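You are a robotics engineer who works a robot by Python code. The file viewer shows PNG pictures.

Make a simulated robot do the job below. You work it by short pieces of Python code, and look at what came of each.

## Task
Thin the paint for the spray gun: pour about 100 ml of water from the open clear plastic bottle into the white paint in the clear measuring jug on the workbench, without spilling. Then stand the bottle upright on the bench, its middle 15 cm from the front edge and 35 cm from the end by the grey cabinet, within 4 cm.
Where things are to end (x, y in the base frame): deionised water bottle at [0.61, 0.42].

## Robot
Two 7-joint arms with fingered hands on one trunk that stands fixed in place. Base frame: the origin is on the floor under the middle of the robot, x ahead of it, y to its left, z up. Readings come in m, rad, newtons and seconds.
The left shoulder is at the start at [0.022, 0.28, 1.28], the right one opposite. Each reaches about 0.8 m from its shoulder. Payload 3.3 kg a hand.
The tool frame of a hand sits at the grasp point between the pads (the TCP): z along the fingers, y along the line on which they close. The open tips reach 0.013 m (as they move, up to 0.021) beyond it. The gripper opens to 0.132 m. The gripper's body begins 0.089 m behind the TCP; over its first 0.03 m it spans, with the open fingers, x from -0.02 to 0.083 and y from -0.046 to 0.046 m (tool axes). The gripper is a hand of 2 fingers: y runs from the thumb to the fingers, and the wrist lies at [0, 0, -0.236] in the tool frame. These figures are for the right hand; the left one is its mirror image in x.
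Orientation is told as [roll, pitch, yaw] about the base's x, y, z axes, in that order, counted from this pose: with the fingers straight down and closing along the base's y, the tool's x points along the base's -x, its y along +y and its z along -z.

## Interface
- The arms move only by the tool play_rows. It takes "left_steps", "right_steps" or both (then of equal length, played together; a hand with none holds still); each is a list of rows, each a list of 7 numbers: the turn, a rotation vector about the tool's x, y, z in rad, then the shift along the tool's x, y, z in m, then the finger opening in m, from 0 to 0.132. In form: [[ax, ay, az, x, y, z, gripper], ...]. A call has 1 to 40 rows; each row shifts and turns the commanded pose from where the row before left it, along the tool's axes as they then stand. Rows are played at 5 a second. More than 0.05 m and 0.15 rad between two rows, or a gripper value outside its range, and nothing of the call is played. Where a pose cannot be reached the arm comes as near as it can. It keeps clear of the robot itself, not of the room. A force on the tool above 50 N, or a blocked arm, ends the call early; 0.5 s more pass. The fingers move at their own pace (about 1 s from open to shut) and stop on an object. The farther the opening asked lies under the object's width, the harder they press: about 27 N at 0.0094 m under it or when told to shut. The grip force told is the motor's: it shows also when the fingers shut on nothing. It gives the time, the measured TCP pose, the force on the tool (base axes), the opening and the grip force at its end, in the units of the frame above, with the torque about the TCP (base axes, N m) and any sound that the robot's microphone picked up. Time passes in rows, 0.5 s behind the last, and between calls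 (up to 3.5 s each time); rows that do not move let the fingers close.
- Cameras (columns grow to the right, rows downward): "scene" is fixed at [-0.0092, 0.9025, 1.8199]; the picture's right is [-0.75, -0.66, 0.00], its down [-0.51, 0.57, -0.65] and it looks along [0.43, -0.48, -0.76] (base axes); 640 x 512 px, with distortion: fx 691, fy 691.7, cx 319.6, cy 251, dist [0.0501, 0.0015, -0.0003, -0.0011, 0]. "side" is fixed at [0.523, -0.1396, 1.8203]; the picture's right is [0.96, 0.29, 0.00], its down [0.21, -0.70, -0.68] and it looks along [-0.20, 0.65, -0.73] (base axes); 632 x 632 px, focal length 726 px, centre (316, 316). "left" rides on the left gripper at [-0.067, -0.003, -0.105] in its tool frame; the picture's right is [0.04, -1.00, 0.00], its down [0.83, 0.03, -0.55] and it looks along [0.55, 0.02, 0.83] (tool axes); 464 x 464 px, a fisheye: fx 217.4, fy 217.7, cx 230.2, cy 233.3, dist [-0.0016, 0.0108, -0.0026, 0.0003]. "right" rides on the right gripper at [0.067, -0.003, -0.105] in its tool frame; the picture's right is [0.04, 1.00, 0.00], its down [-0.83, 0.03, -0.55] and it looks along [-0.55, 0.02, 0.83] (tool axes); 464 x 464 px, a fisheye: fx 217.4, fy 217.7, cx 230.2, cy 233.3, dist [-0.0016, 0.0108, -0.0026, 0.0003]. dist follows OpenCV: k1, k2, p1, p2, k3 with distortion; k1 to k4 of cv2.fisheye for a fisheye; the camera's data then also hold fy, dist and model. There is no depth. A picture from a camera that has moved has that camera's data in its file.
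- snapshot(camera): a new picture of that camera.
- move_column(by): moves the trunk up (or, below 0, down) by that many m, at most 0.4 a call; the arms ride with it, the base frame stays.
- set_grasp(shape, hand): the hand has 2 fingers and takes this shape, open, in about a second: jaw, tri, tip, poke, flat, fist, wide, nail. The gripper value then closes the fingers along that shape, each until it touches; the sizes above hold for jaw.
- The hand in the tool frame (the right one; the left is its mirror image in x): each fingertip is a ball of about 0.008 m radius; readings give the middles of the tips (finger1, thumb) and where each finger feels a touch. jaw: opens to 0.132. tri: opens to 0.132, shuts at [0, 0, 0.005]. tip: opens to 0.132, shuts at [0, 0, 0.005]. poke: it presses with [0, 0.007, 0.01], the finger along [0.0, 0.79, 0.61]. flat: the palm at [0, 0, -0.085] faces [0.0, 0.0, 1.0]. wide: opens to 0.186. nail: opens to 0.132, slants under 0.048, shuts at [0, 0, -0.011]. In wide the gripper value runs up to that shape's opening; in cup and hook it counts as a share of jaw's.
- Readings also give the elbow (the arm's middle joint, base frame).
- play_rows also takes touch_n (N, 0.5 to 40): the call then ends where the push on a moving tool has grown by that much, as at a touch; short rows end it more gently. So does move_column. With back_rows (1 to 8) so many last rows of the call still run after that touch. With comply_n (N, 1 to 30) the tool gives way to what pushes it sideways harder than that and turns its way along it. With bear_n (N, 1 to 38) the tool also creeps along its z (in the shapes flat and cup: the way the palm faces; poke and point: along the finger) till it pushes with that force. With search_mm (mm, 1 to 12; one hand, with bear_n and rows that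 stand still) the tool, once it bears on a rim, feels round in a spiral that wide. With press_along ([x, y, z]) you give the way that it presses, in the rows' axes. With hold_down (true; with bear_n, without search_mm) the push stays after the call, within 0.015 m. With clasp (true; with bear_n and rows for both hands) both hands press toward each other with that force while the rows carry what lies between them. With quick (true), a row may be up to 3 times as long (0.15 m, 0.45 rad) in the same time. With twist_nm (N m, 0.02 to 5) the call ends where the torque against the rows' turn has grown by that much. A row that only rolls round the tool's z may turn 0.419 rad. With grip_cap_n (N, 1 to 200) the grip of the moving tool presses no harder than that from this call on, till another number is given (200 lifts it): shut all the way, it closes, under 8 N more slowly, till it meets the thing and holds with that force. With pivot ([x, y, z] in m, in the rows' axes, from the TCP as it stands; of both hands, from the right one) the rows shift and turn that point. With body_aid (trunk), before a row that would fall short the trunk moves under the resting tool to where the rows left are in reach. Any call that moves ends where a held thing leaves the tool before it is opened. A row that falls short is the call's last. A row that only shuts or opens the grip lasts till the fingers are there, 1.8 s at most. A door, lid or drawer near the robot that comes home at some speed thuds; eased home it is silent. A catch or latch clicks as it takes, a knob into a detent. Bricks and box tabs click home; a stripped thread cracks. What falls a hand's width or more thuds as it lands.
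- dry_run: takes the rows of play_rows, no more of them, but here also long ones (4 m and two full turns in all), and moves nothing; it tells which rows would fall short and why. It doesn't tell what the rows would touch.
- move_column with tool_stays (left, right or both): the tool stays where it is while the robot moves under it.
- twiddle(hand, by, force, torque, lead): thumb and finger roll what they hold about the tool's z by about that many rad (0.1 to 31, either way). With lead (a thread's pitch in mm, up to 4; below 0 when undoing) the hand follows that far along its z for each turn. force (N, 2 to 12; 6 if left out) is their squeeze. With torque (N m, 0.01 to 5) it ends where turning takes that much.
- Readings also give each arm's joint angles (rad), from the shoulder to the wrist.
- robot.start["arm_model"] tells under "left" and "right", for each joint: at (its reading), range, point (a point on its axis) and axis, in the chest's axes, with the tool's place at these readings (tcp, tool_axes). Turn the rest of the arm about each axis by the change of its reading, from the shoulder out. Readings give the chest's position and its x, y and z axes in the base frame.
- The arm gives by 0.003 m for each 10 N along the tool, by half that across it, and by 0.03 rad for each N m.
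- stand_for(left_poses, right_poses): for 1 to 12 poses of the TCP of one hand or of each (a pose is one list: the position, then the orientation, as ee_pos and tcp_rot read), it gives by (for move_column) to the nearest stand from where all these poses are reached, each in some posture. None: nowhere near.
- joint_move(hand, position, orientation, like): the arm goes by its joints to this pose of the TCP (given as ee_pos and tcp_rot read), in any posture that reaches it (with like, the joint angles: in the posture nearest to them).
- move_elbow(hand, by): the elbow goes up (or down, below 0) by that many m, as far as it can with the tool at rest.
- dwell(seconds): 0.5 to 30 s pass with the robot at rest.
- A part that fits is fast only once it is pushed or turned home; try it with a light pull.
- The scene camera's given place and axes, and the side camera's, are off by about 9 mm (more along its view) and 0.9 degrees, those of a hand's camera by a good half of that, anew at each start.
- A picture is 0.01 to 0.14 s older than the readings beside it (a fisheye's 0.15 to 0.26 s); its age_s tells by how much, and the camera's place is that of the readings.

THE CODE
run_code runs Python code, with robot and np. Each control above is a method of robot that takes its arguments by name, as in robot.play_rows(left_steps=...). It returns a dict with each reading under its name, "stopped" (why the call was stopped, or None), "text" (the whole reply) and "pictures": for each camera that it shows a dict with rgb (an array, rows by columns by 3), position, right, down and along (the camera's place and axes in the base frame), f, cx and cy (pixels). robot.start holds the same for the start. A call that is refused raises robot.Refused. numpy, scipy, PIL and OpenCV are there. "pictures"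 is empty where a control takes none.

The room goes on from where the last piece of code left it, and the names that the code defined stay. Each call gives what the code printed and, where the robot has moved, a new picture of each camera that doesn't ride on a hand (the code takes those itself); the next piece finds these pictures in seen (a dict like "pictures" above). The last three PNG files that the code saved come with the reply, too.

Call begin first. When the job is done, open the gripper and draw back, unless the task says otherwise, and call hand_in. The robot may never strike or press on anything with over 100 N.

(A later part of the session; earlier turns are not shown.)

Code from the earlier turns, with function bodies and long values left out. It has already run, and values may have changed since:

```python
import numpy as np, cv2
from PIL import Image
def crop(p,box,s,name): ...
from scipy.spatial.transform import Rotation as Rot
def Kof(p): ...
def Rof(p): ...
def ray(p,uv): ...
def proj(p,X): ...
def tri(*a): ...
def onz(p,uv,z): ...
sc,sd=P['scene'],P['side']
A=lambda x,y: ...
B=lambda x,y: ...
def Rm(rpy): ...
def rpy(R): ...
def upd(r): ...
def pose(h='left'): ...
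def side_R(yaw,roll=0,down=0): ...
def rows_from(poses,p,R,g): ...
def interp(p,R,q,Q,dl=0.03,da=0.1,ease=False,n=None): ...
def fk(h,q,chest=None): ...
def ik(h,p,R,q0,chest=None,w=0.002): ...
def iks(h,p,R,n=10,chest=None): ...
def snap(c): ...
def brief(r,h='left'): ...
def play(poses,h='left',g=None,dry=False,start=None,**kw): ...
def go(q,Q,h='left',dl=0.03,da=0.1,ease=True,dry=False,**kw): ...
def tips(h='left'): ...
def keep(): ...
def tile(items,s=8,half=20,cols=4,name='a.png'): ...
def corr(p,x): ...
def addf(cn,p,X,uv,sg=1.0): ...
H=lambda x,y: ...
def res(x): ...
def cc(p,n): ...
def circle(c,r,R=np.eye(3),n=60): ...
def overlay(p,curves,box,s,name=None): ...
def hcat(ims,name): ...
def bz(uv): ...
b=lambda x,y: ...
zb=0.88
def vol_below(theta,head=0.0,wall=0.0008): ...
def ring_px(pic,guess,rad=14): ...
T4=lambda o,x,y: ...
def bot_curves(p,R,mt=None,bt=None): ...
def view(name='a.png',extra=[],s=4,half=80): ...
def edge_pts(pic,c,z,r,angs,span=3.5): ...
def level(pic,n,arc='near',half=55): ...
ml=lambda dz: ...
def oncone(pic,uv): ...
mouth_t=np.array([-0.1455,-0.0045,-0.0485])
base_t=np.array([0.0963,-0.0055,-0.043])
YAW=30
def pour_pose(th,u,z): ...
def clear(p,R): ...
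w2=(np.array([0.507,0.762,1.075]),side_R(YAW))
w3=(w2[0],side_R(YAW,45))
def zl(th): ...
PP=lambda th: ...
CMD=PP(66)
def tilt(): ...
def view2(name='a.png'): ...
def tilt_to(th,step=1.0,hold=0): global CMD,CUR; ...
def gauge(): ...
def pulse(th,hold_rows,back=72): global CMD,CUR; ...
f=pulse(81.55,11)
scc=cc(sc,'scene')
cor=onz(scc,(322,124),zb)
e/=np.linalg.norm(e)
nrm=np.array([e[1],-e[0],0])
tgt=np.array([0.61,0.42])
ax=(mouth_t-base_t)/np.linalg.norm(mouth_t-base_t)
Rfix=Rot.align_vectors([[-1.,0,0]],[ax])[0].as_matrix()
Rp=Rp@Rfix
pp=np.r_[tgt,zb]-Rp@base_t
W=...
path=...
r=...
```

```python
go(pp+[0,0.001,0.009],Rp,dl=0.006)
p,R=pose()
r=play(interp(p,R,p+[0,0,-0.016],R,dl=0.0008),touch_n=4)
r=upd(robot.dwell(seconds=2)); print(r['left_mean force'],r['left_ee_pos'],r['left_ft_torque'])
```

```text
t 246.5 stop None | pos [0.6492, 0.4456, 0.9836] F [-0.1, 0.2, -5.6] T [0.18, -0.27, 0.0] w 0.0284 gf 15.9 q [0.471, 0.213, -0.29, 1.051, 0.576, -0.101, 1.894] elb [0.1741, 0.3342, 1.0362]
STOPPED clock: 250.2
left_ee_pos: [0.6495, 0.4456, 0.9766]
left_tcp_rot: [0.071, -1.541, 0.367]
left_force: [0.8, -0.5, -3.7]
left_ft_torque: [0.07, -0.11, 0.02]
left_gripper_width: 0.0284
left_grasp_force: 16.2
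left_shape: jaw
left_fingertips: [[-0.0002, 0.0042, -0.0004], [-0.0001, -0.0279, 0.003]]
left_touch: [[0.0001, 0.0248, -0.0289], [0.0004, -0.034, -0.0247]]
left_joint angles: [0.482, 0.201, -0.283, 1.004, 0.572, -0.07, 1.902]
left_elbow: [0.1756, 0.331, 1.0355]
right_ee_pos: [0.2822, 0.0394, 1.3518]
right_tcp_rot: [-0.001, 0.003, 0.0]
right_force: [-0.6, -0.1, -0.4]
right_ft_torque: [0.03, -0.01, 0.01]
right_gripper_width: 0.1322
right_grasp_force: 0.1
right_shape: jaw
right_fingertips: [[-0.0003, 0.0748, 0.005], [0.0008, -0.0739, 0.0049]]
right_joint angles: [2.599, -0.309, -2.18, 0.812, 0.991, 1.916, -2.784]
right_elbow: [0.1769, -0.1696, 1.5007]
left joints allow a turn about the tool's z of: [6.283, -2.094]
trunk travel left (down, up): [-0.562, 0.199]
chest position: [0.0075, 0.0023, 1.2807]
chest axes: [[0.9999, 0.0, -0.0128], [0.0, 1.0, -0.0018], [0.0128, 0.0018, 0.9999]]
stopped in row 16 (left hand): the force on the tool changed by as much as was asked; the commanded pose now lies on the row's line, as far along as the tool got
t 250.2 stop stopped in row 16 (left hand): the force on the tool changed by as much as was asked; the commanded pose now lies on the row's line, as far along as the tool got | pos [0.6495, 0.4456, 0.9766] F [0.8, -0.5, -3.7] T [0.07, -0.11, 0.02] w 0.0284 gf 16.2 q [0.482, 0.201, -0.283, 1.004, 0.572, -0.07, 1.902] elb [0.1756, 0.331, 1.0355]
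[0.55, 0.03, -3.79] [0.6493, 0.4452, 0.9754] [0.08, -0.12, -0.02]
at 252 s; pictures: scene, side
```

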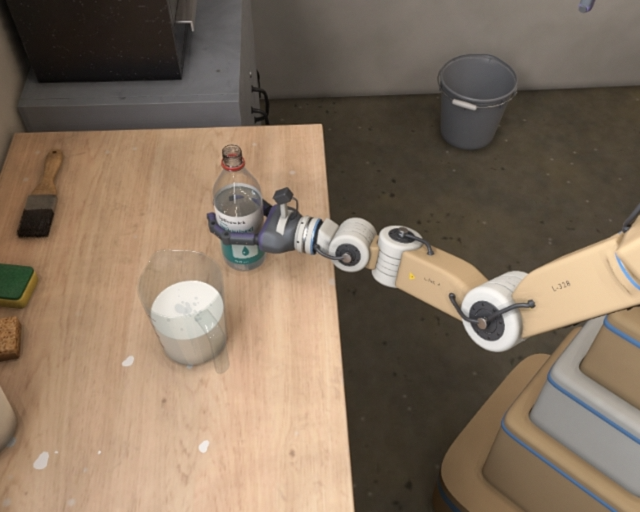

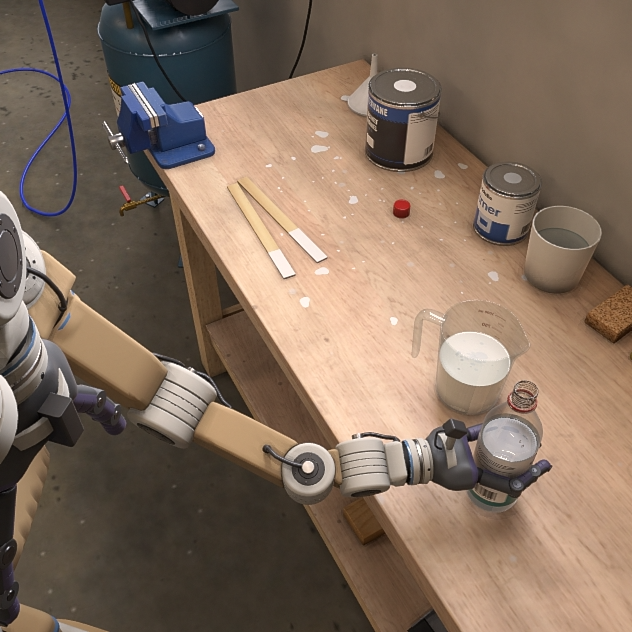

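```python
p,R=pose()
r=play(interp(p,R,p+[0,0,-0.0014],R,n=2)+[(p+[0,0,-0.0014],R)]*4); print(r.get('left_mean force'))
r=play([pose()]*4,grip_cap_n=6); print(r.get('left_mean force'))
r=play([pose()]*5,g=0.072); print(r.get('left_mean force'),r['left_fingertips'],r.get('left_touch'))
r=play([pose()]*5,g=0.118); print(r.get('left_mean force'),r['left_fingertips'],r.get('left_touch'))
pics=view(half=100,s=3.2); crop(snap('left'),(0,0,464,464),2,'c.png')
```

```text
t 253.4 stop None | pos [0.6496, 0.4452, 0.9749] F [1.9, 1.5, 2.2] T [0.01, 0.09, 0.0] w 0.0284 gf 16.6 q [0.48, 0.201, -0.281, 1.004, 0.569, -0.073, 1.902] elb [0.1773, 0.3324, 1.0373]
[1.35, 0.57, 1.17]
t 254.7 stop None | pos [0.6509, 0.4462, 0.9757] F [1.1, 1.2, 3.1] T [-0.04, 0.06, -0.01] w 0.0279 gf 5.9 q [0.48, 0.201, -0.281, 1.005, 0.569, -0.075, 1.902] elb [0.1744, 0.3308, 1.037]
[0.9, 0.75, 2.66]
t 258.5 stop None | pos [0.6496, 0.4446, 0.9745] F [-0.6, -1.1, -0.4] T [0.01, 0.01, 0.02] w 0.0728 gf 0.0 q [0.475, 0.202, -0.279, 1.028, 0.562, -0.105, 1.895] elb [0.1746, 0.3333, 1.035]
[0.19, -0.28, -0.49] [[0.0004, 0.0443, 0.0047], [-0.0002, -0.0452, 0.0056]] [None, [0.0008, -0.031, -0.0715]]
t 260.3 stop None | pos [0.6495, 0.4447, 0.9745] F [0.2, -0.8, 0.7] T [-0.02, 0.0, 0.02] w 0.1192 gf 0.0 q [0.475, 0.204, -0.279, 1.028, 0.562, -0.105, 1.895] elb [0.1752, 0.3305, 1.0374]
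[0.04, -0.25, 0.06] [[0.0005, 0.0675, 0.006], [-0.0003, -0.068, 0.0052]] None
at 260 s; pictures: scene, side, a.png, c.png
```

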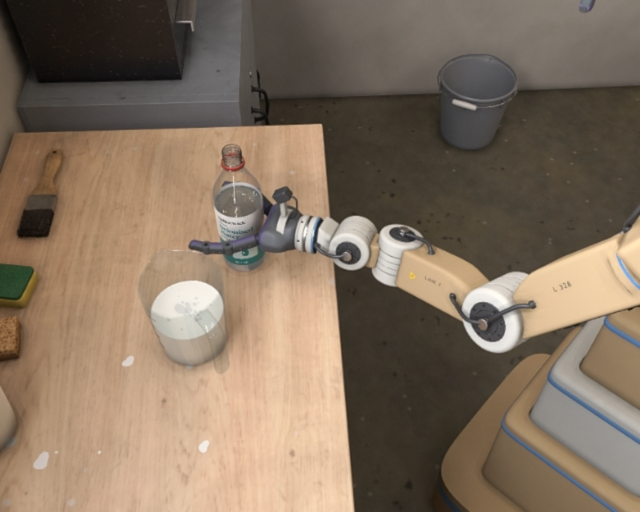

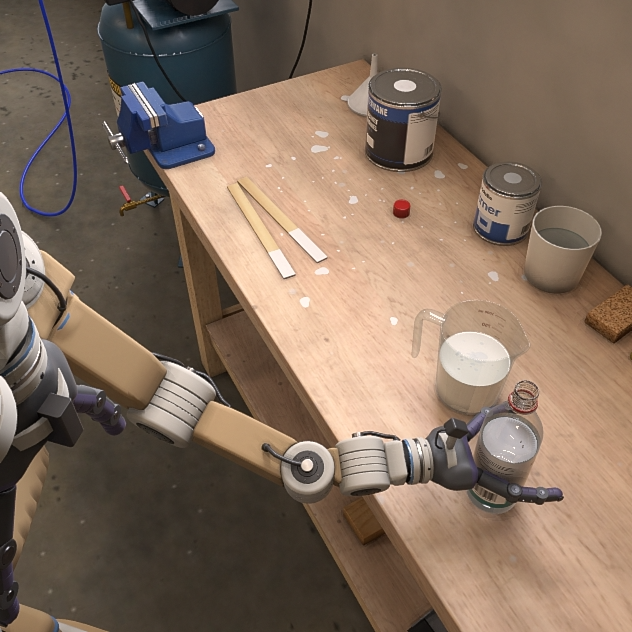

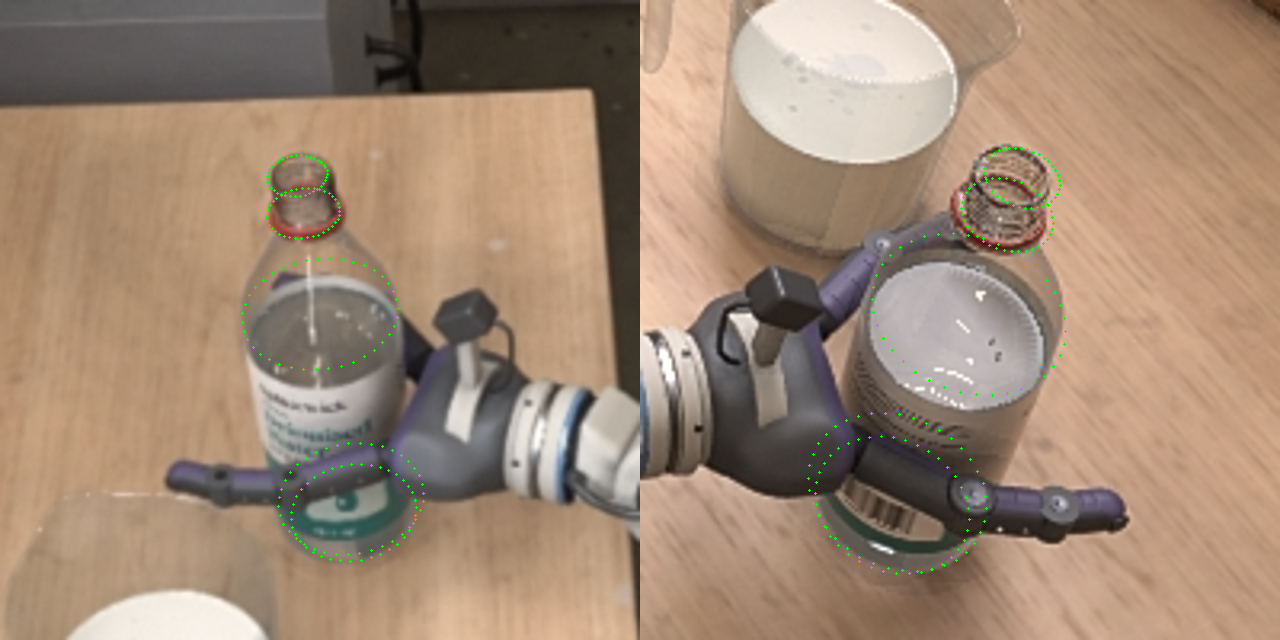

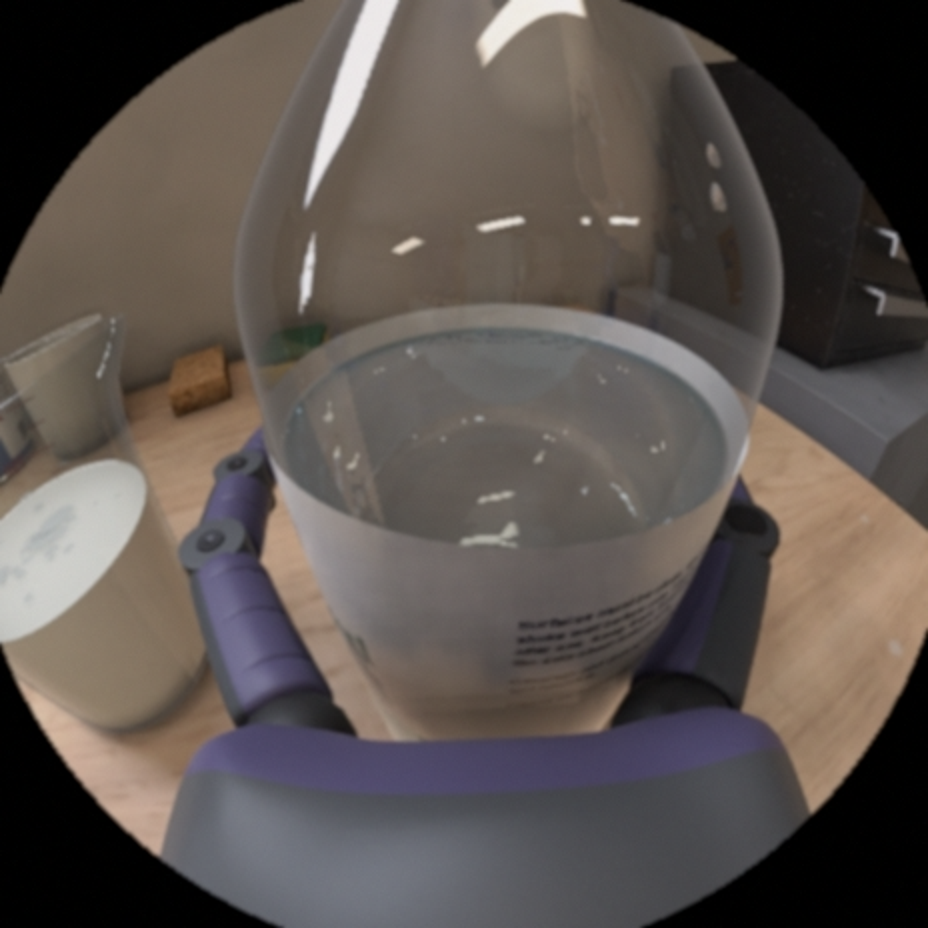

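```python
p,R=pose(); zh=np.r_[R[:2,2],0]; zh/=np.linalg.norm(zh)
a1=(p-0.03*zh-0.003*R[:,1],R); a2=(p-0.16*zh-0.003*R[:,1]+[0,0,0.015],R); a3=(np.array([0.41,0.35,1.08]),R)
path=interp(p,R,*a1,dl=0.008)+interp(*a1,*a2,dl=0.015)+interp(*a2,*a3,dl=0.025,ease=True)
r=play([a1,a2,a3],dry=True)
if 'would fall short' not in r['text']: play(path)
upd(robot.dwell(seconds=2))
a_,b_=cc(snap('scene'),'scene'),cc(snap('side'),'side')
print('ml',[round(float(ml(level(p_,n,arc))),1) for p_,n in((a_,'scene'),(b_,'side')) for arc in('near','far')])
cs=[circle([*tgt,z],r_) for z,r_ in((zb,0.034),(1.0987,0.017),(1.1218,0.0138))]
hcat([overlay(a_,cs,(120,130,300,390),3),overlay(b_,cs,(390,280,590,540),3)],'a.png')
print(tri((a_,(232,152.5)),(b_,(526,389.5))))
d1=np.abs(cv2.GaussianBlur(b_['rgb'].astype(float),(0,0),1)-cv2.GaussianBlur(sd['rgb'].astype(float),(0,0),1)).max(2)
d2=np.abs(cv2.GaussianBlur(a_['rgb'].astype(float),(0,0),1)-cv2.GaussianBlur(sc['rgb'].astype(float),(0,0),1)).max(2)
hcat([Image.fromarray(np.clip(d*5,0,255).astype('uint8')).convert('RGB') for d in(d2,d1)],'b.png')
crop(snap('left'),(0,0,464,464),2,'c.png')
```

```text
every row is in reach
left fingertips at the last pose, as now bent (base frame): [[0.385, 0.413, 1.072], [0.441, 0.29, 1.072]]
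t 265.0 stop None | pos [0.4093, 0.3508, 1.0707] F [-0.2, 0.3, -0.1] T [0.01, 0.0, -0.01] w 0.1185 gf 0.1 q [-0.253, 0.143, -0.508, 2.351, 1.025, -0.283, 1.161] elb [-0.0293, 0.308, 0.9925]
ml [102.5, 102.3, 99.8, 101.6]
(array([0.6091, 0.4231, 1.1214]), [0.0004, 0.0004])
at 267 s; pictures: scene, side, a.png, b.png, c.png
```

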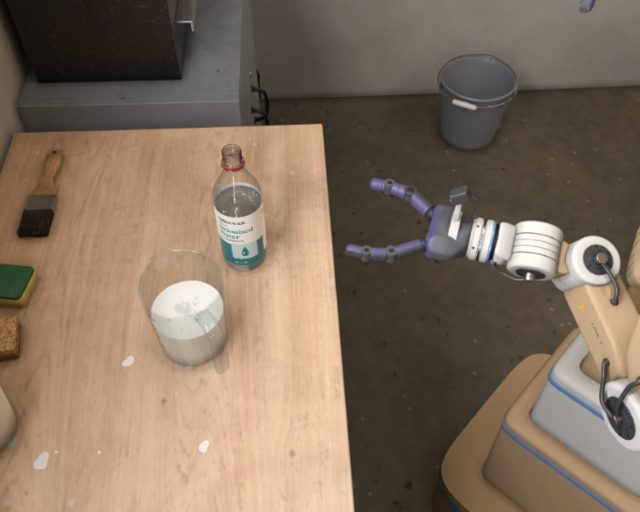

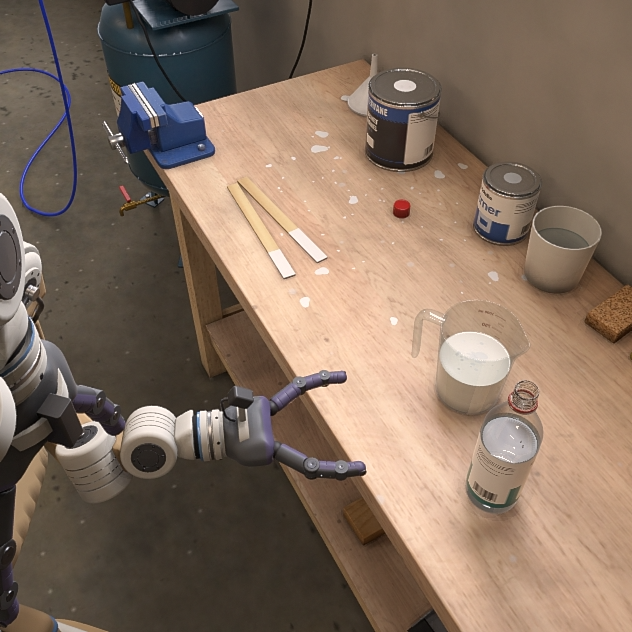

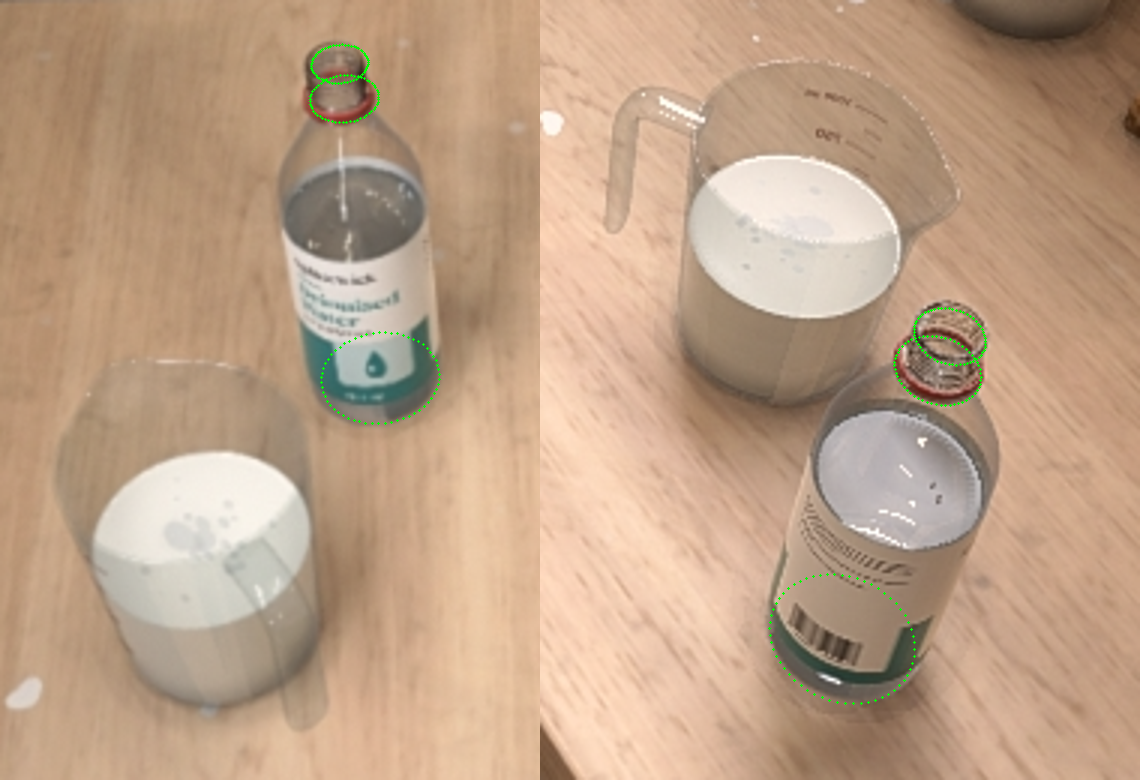

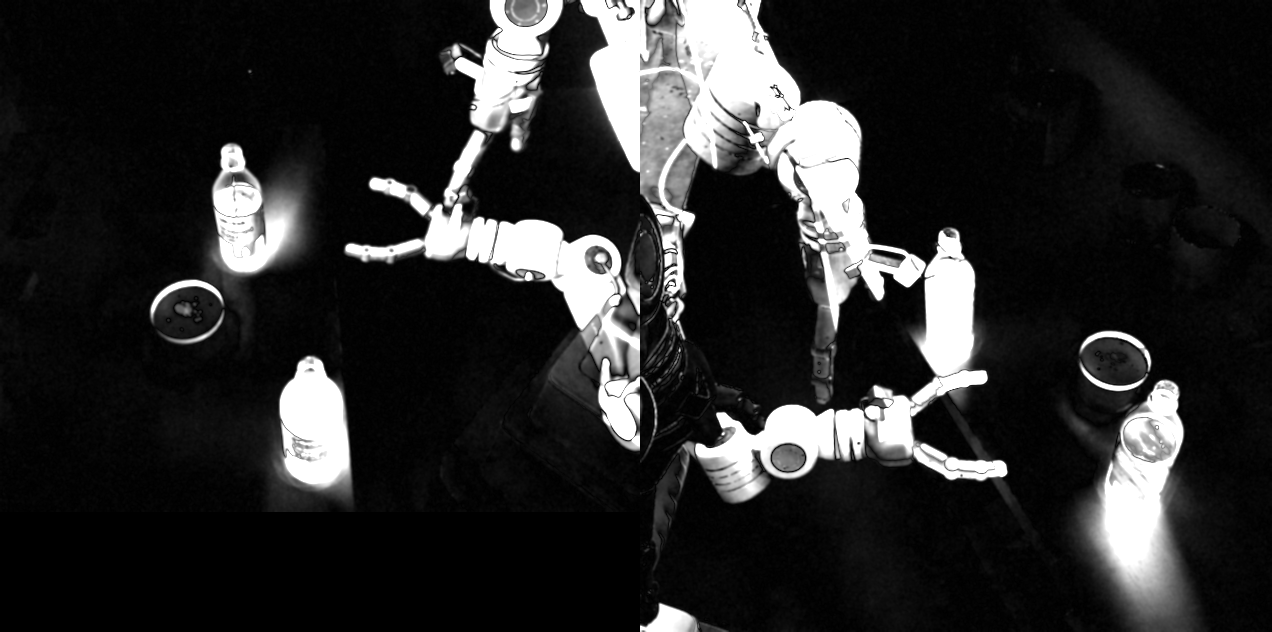

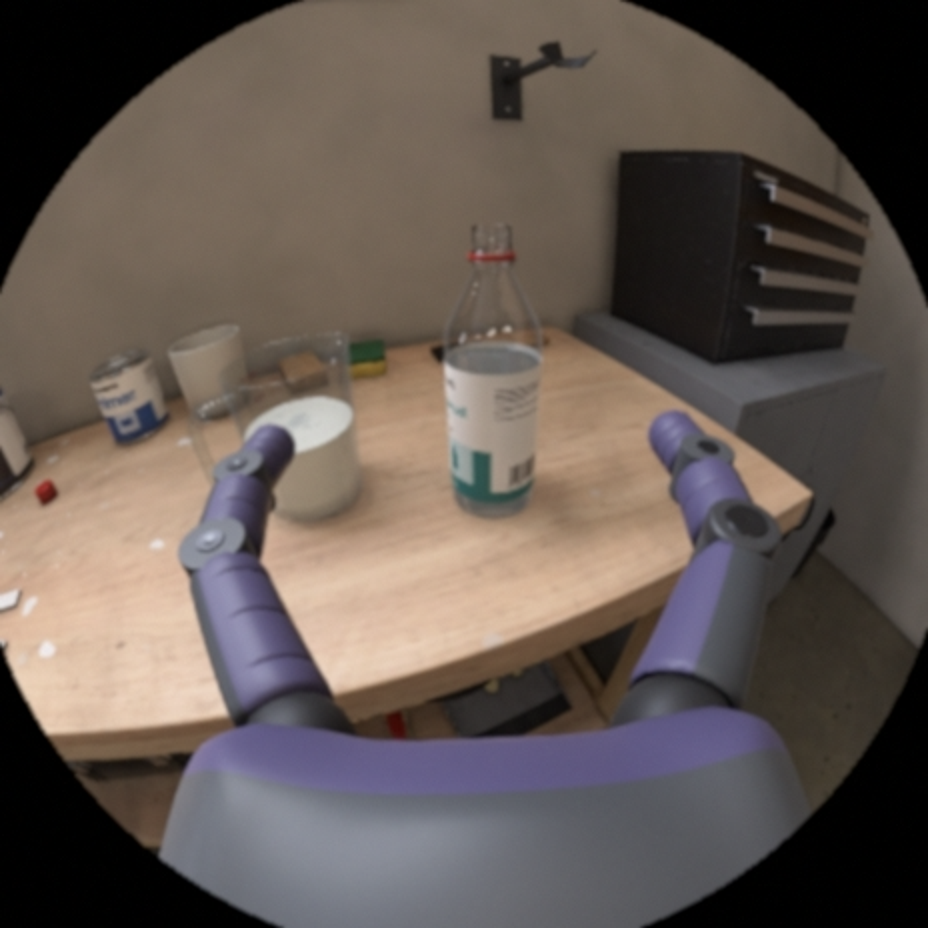

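Request:
hand_in()

```text
Handed in.
```

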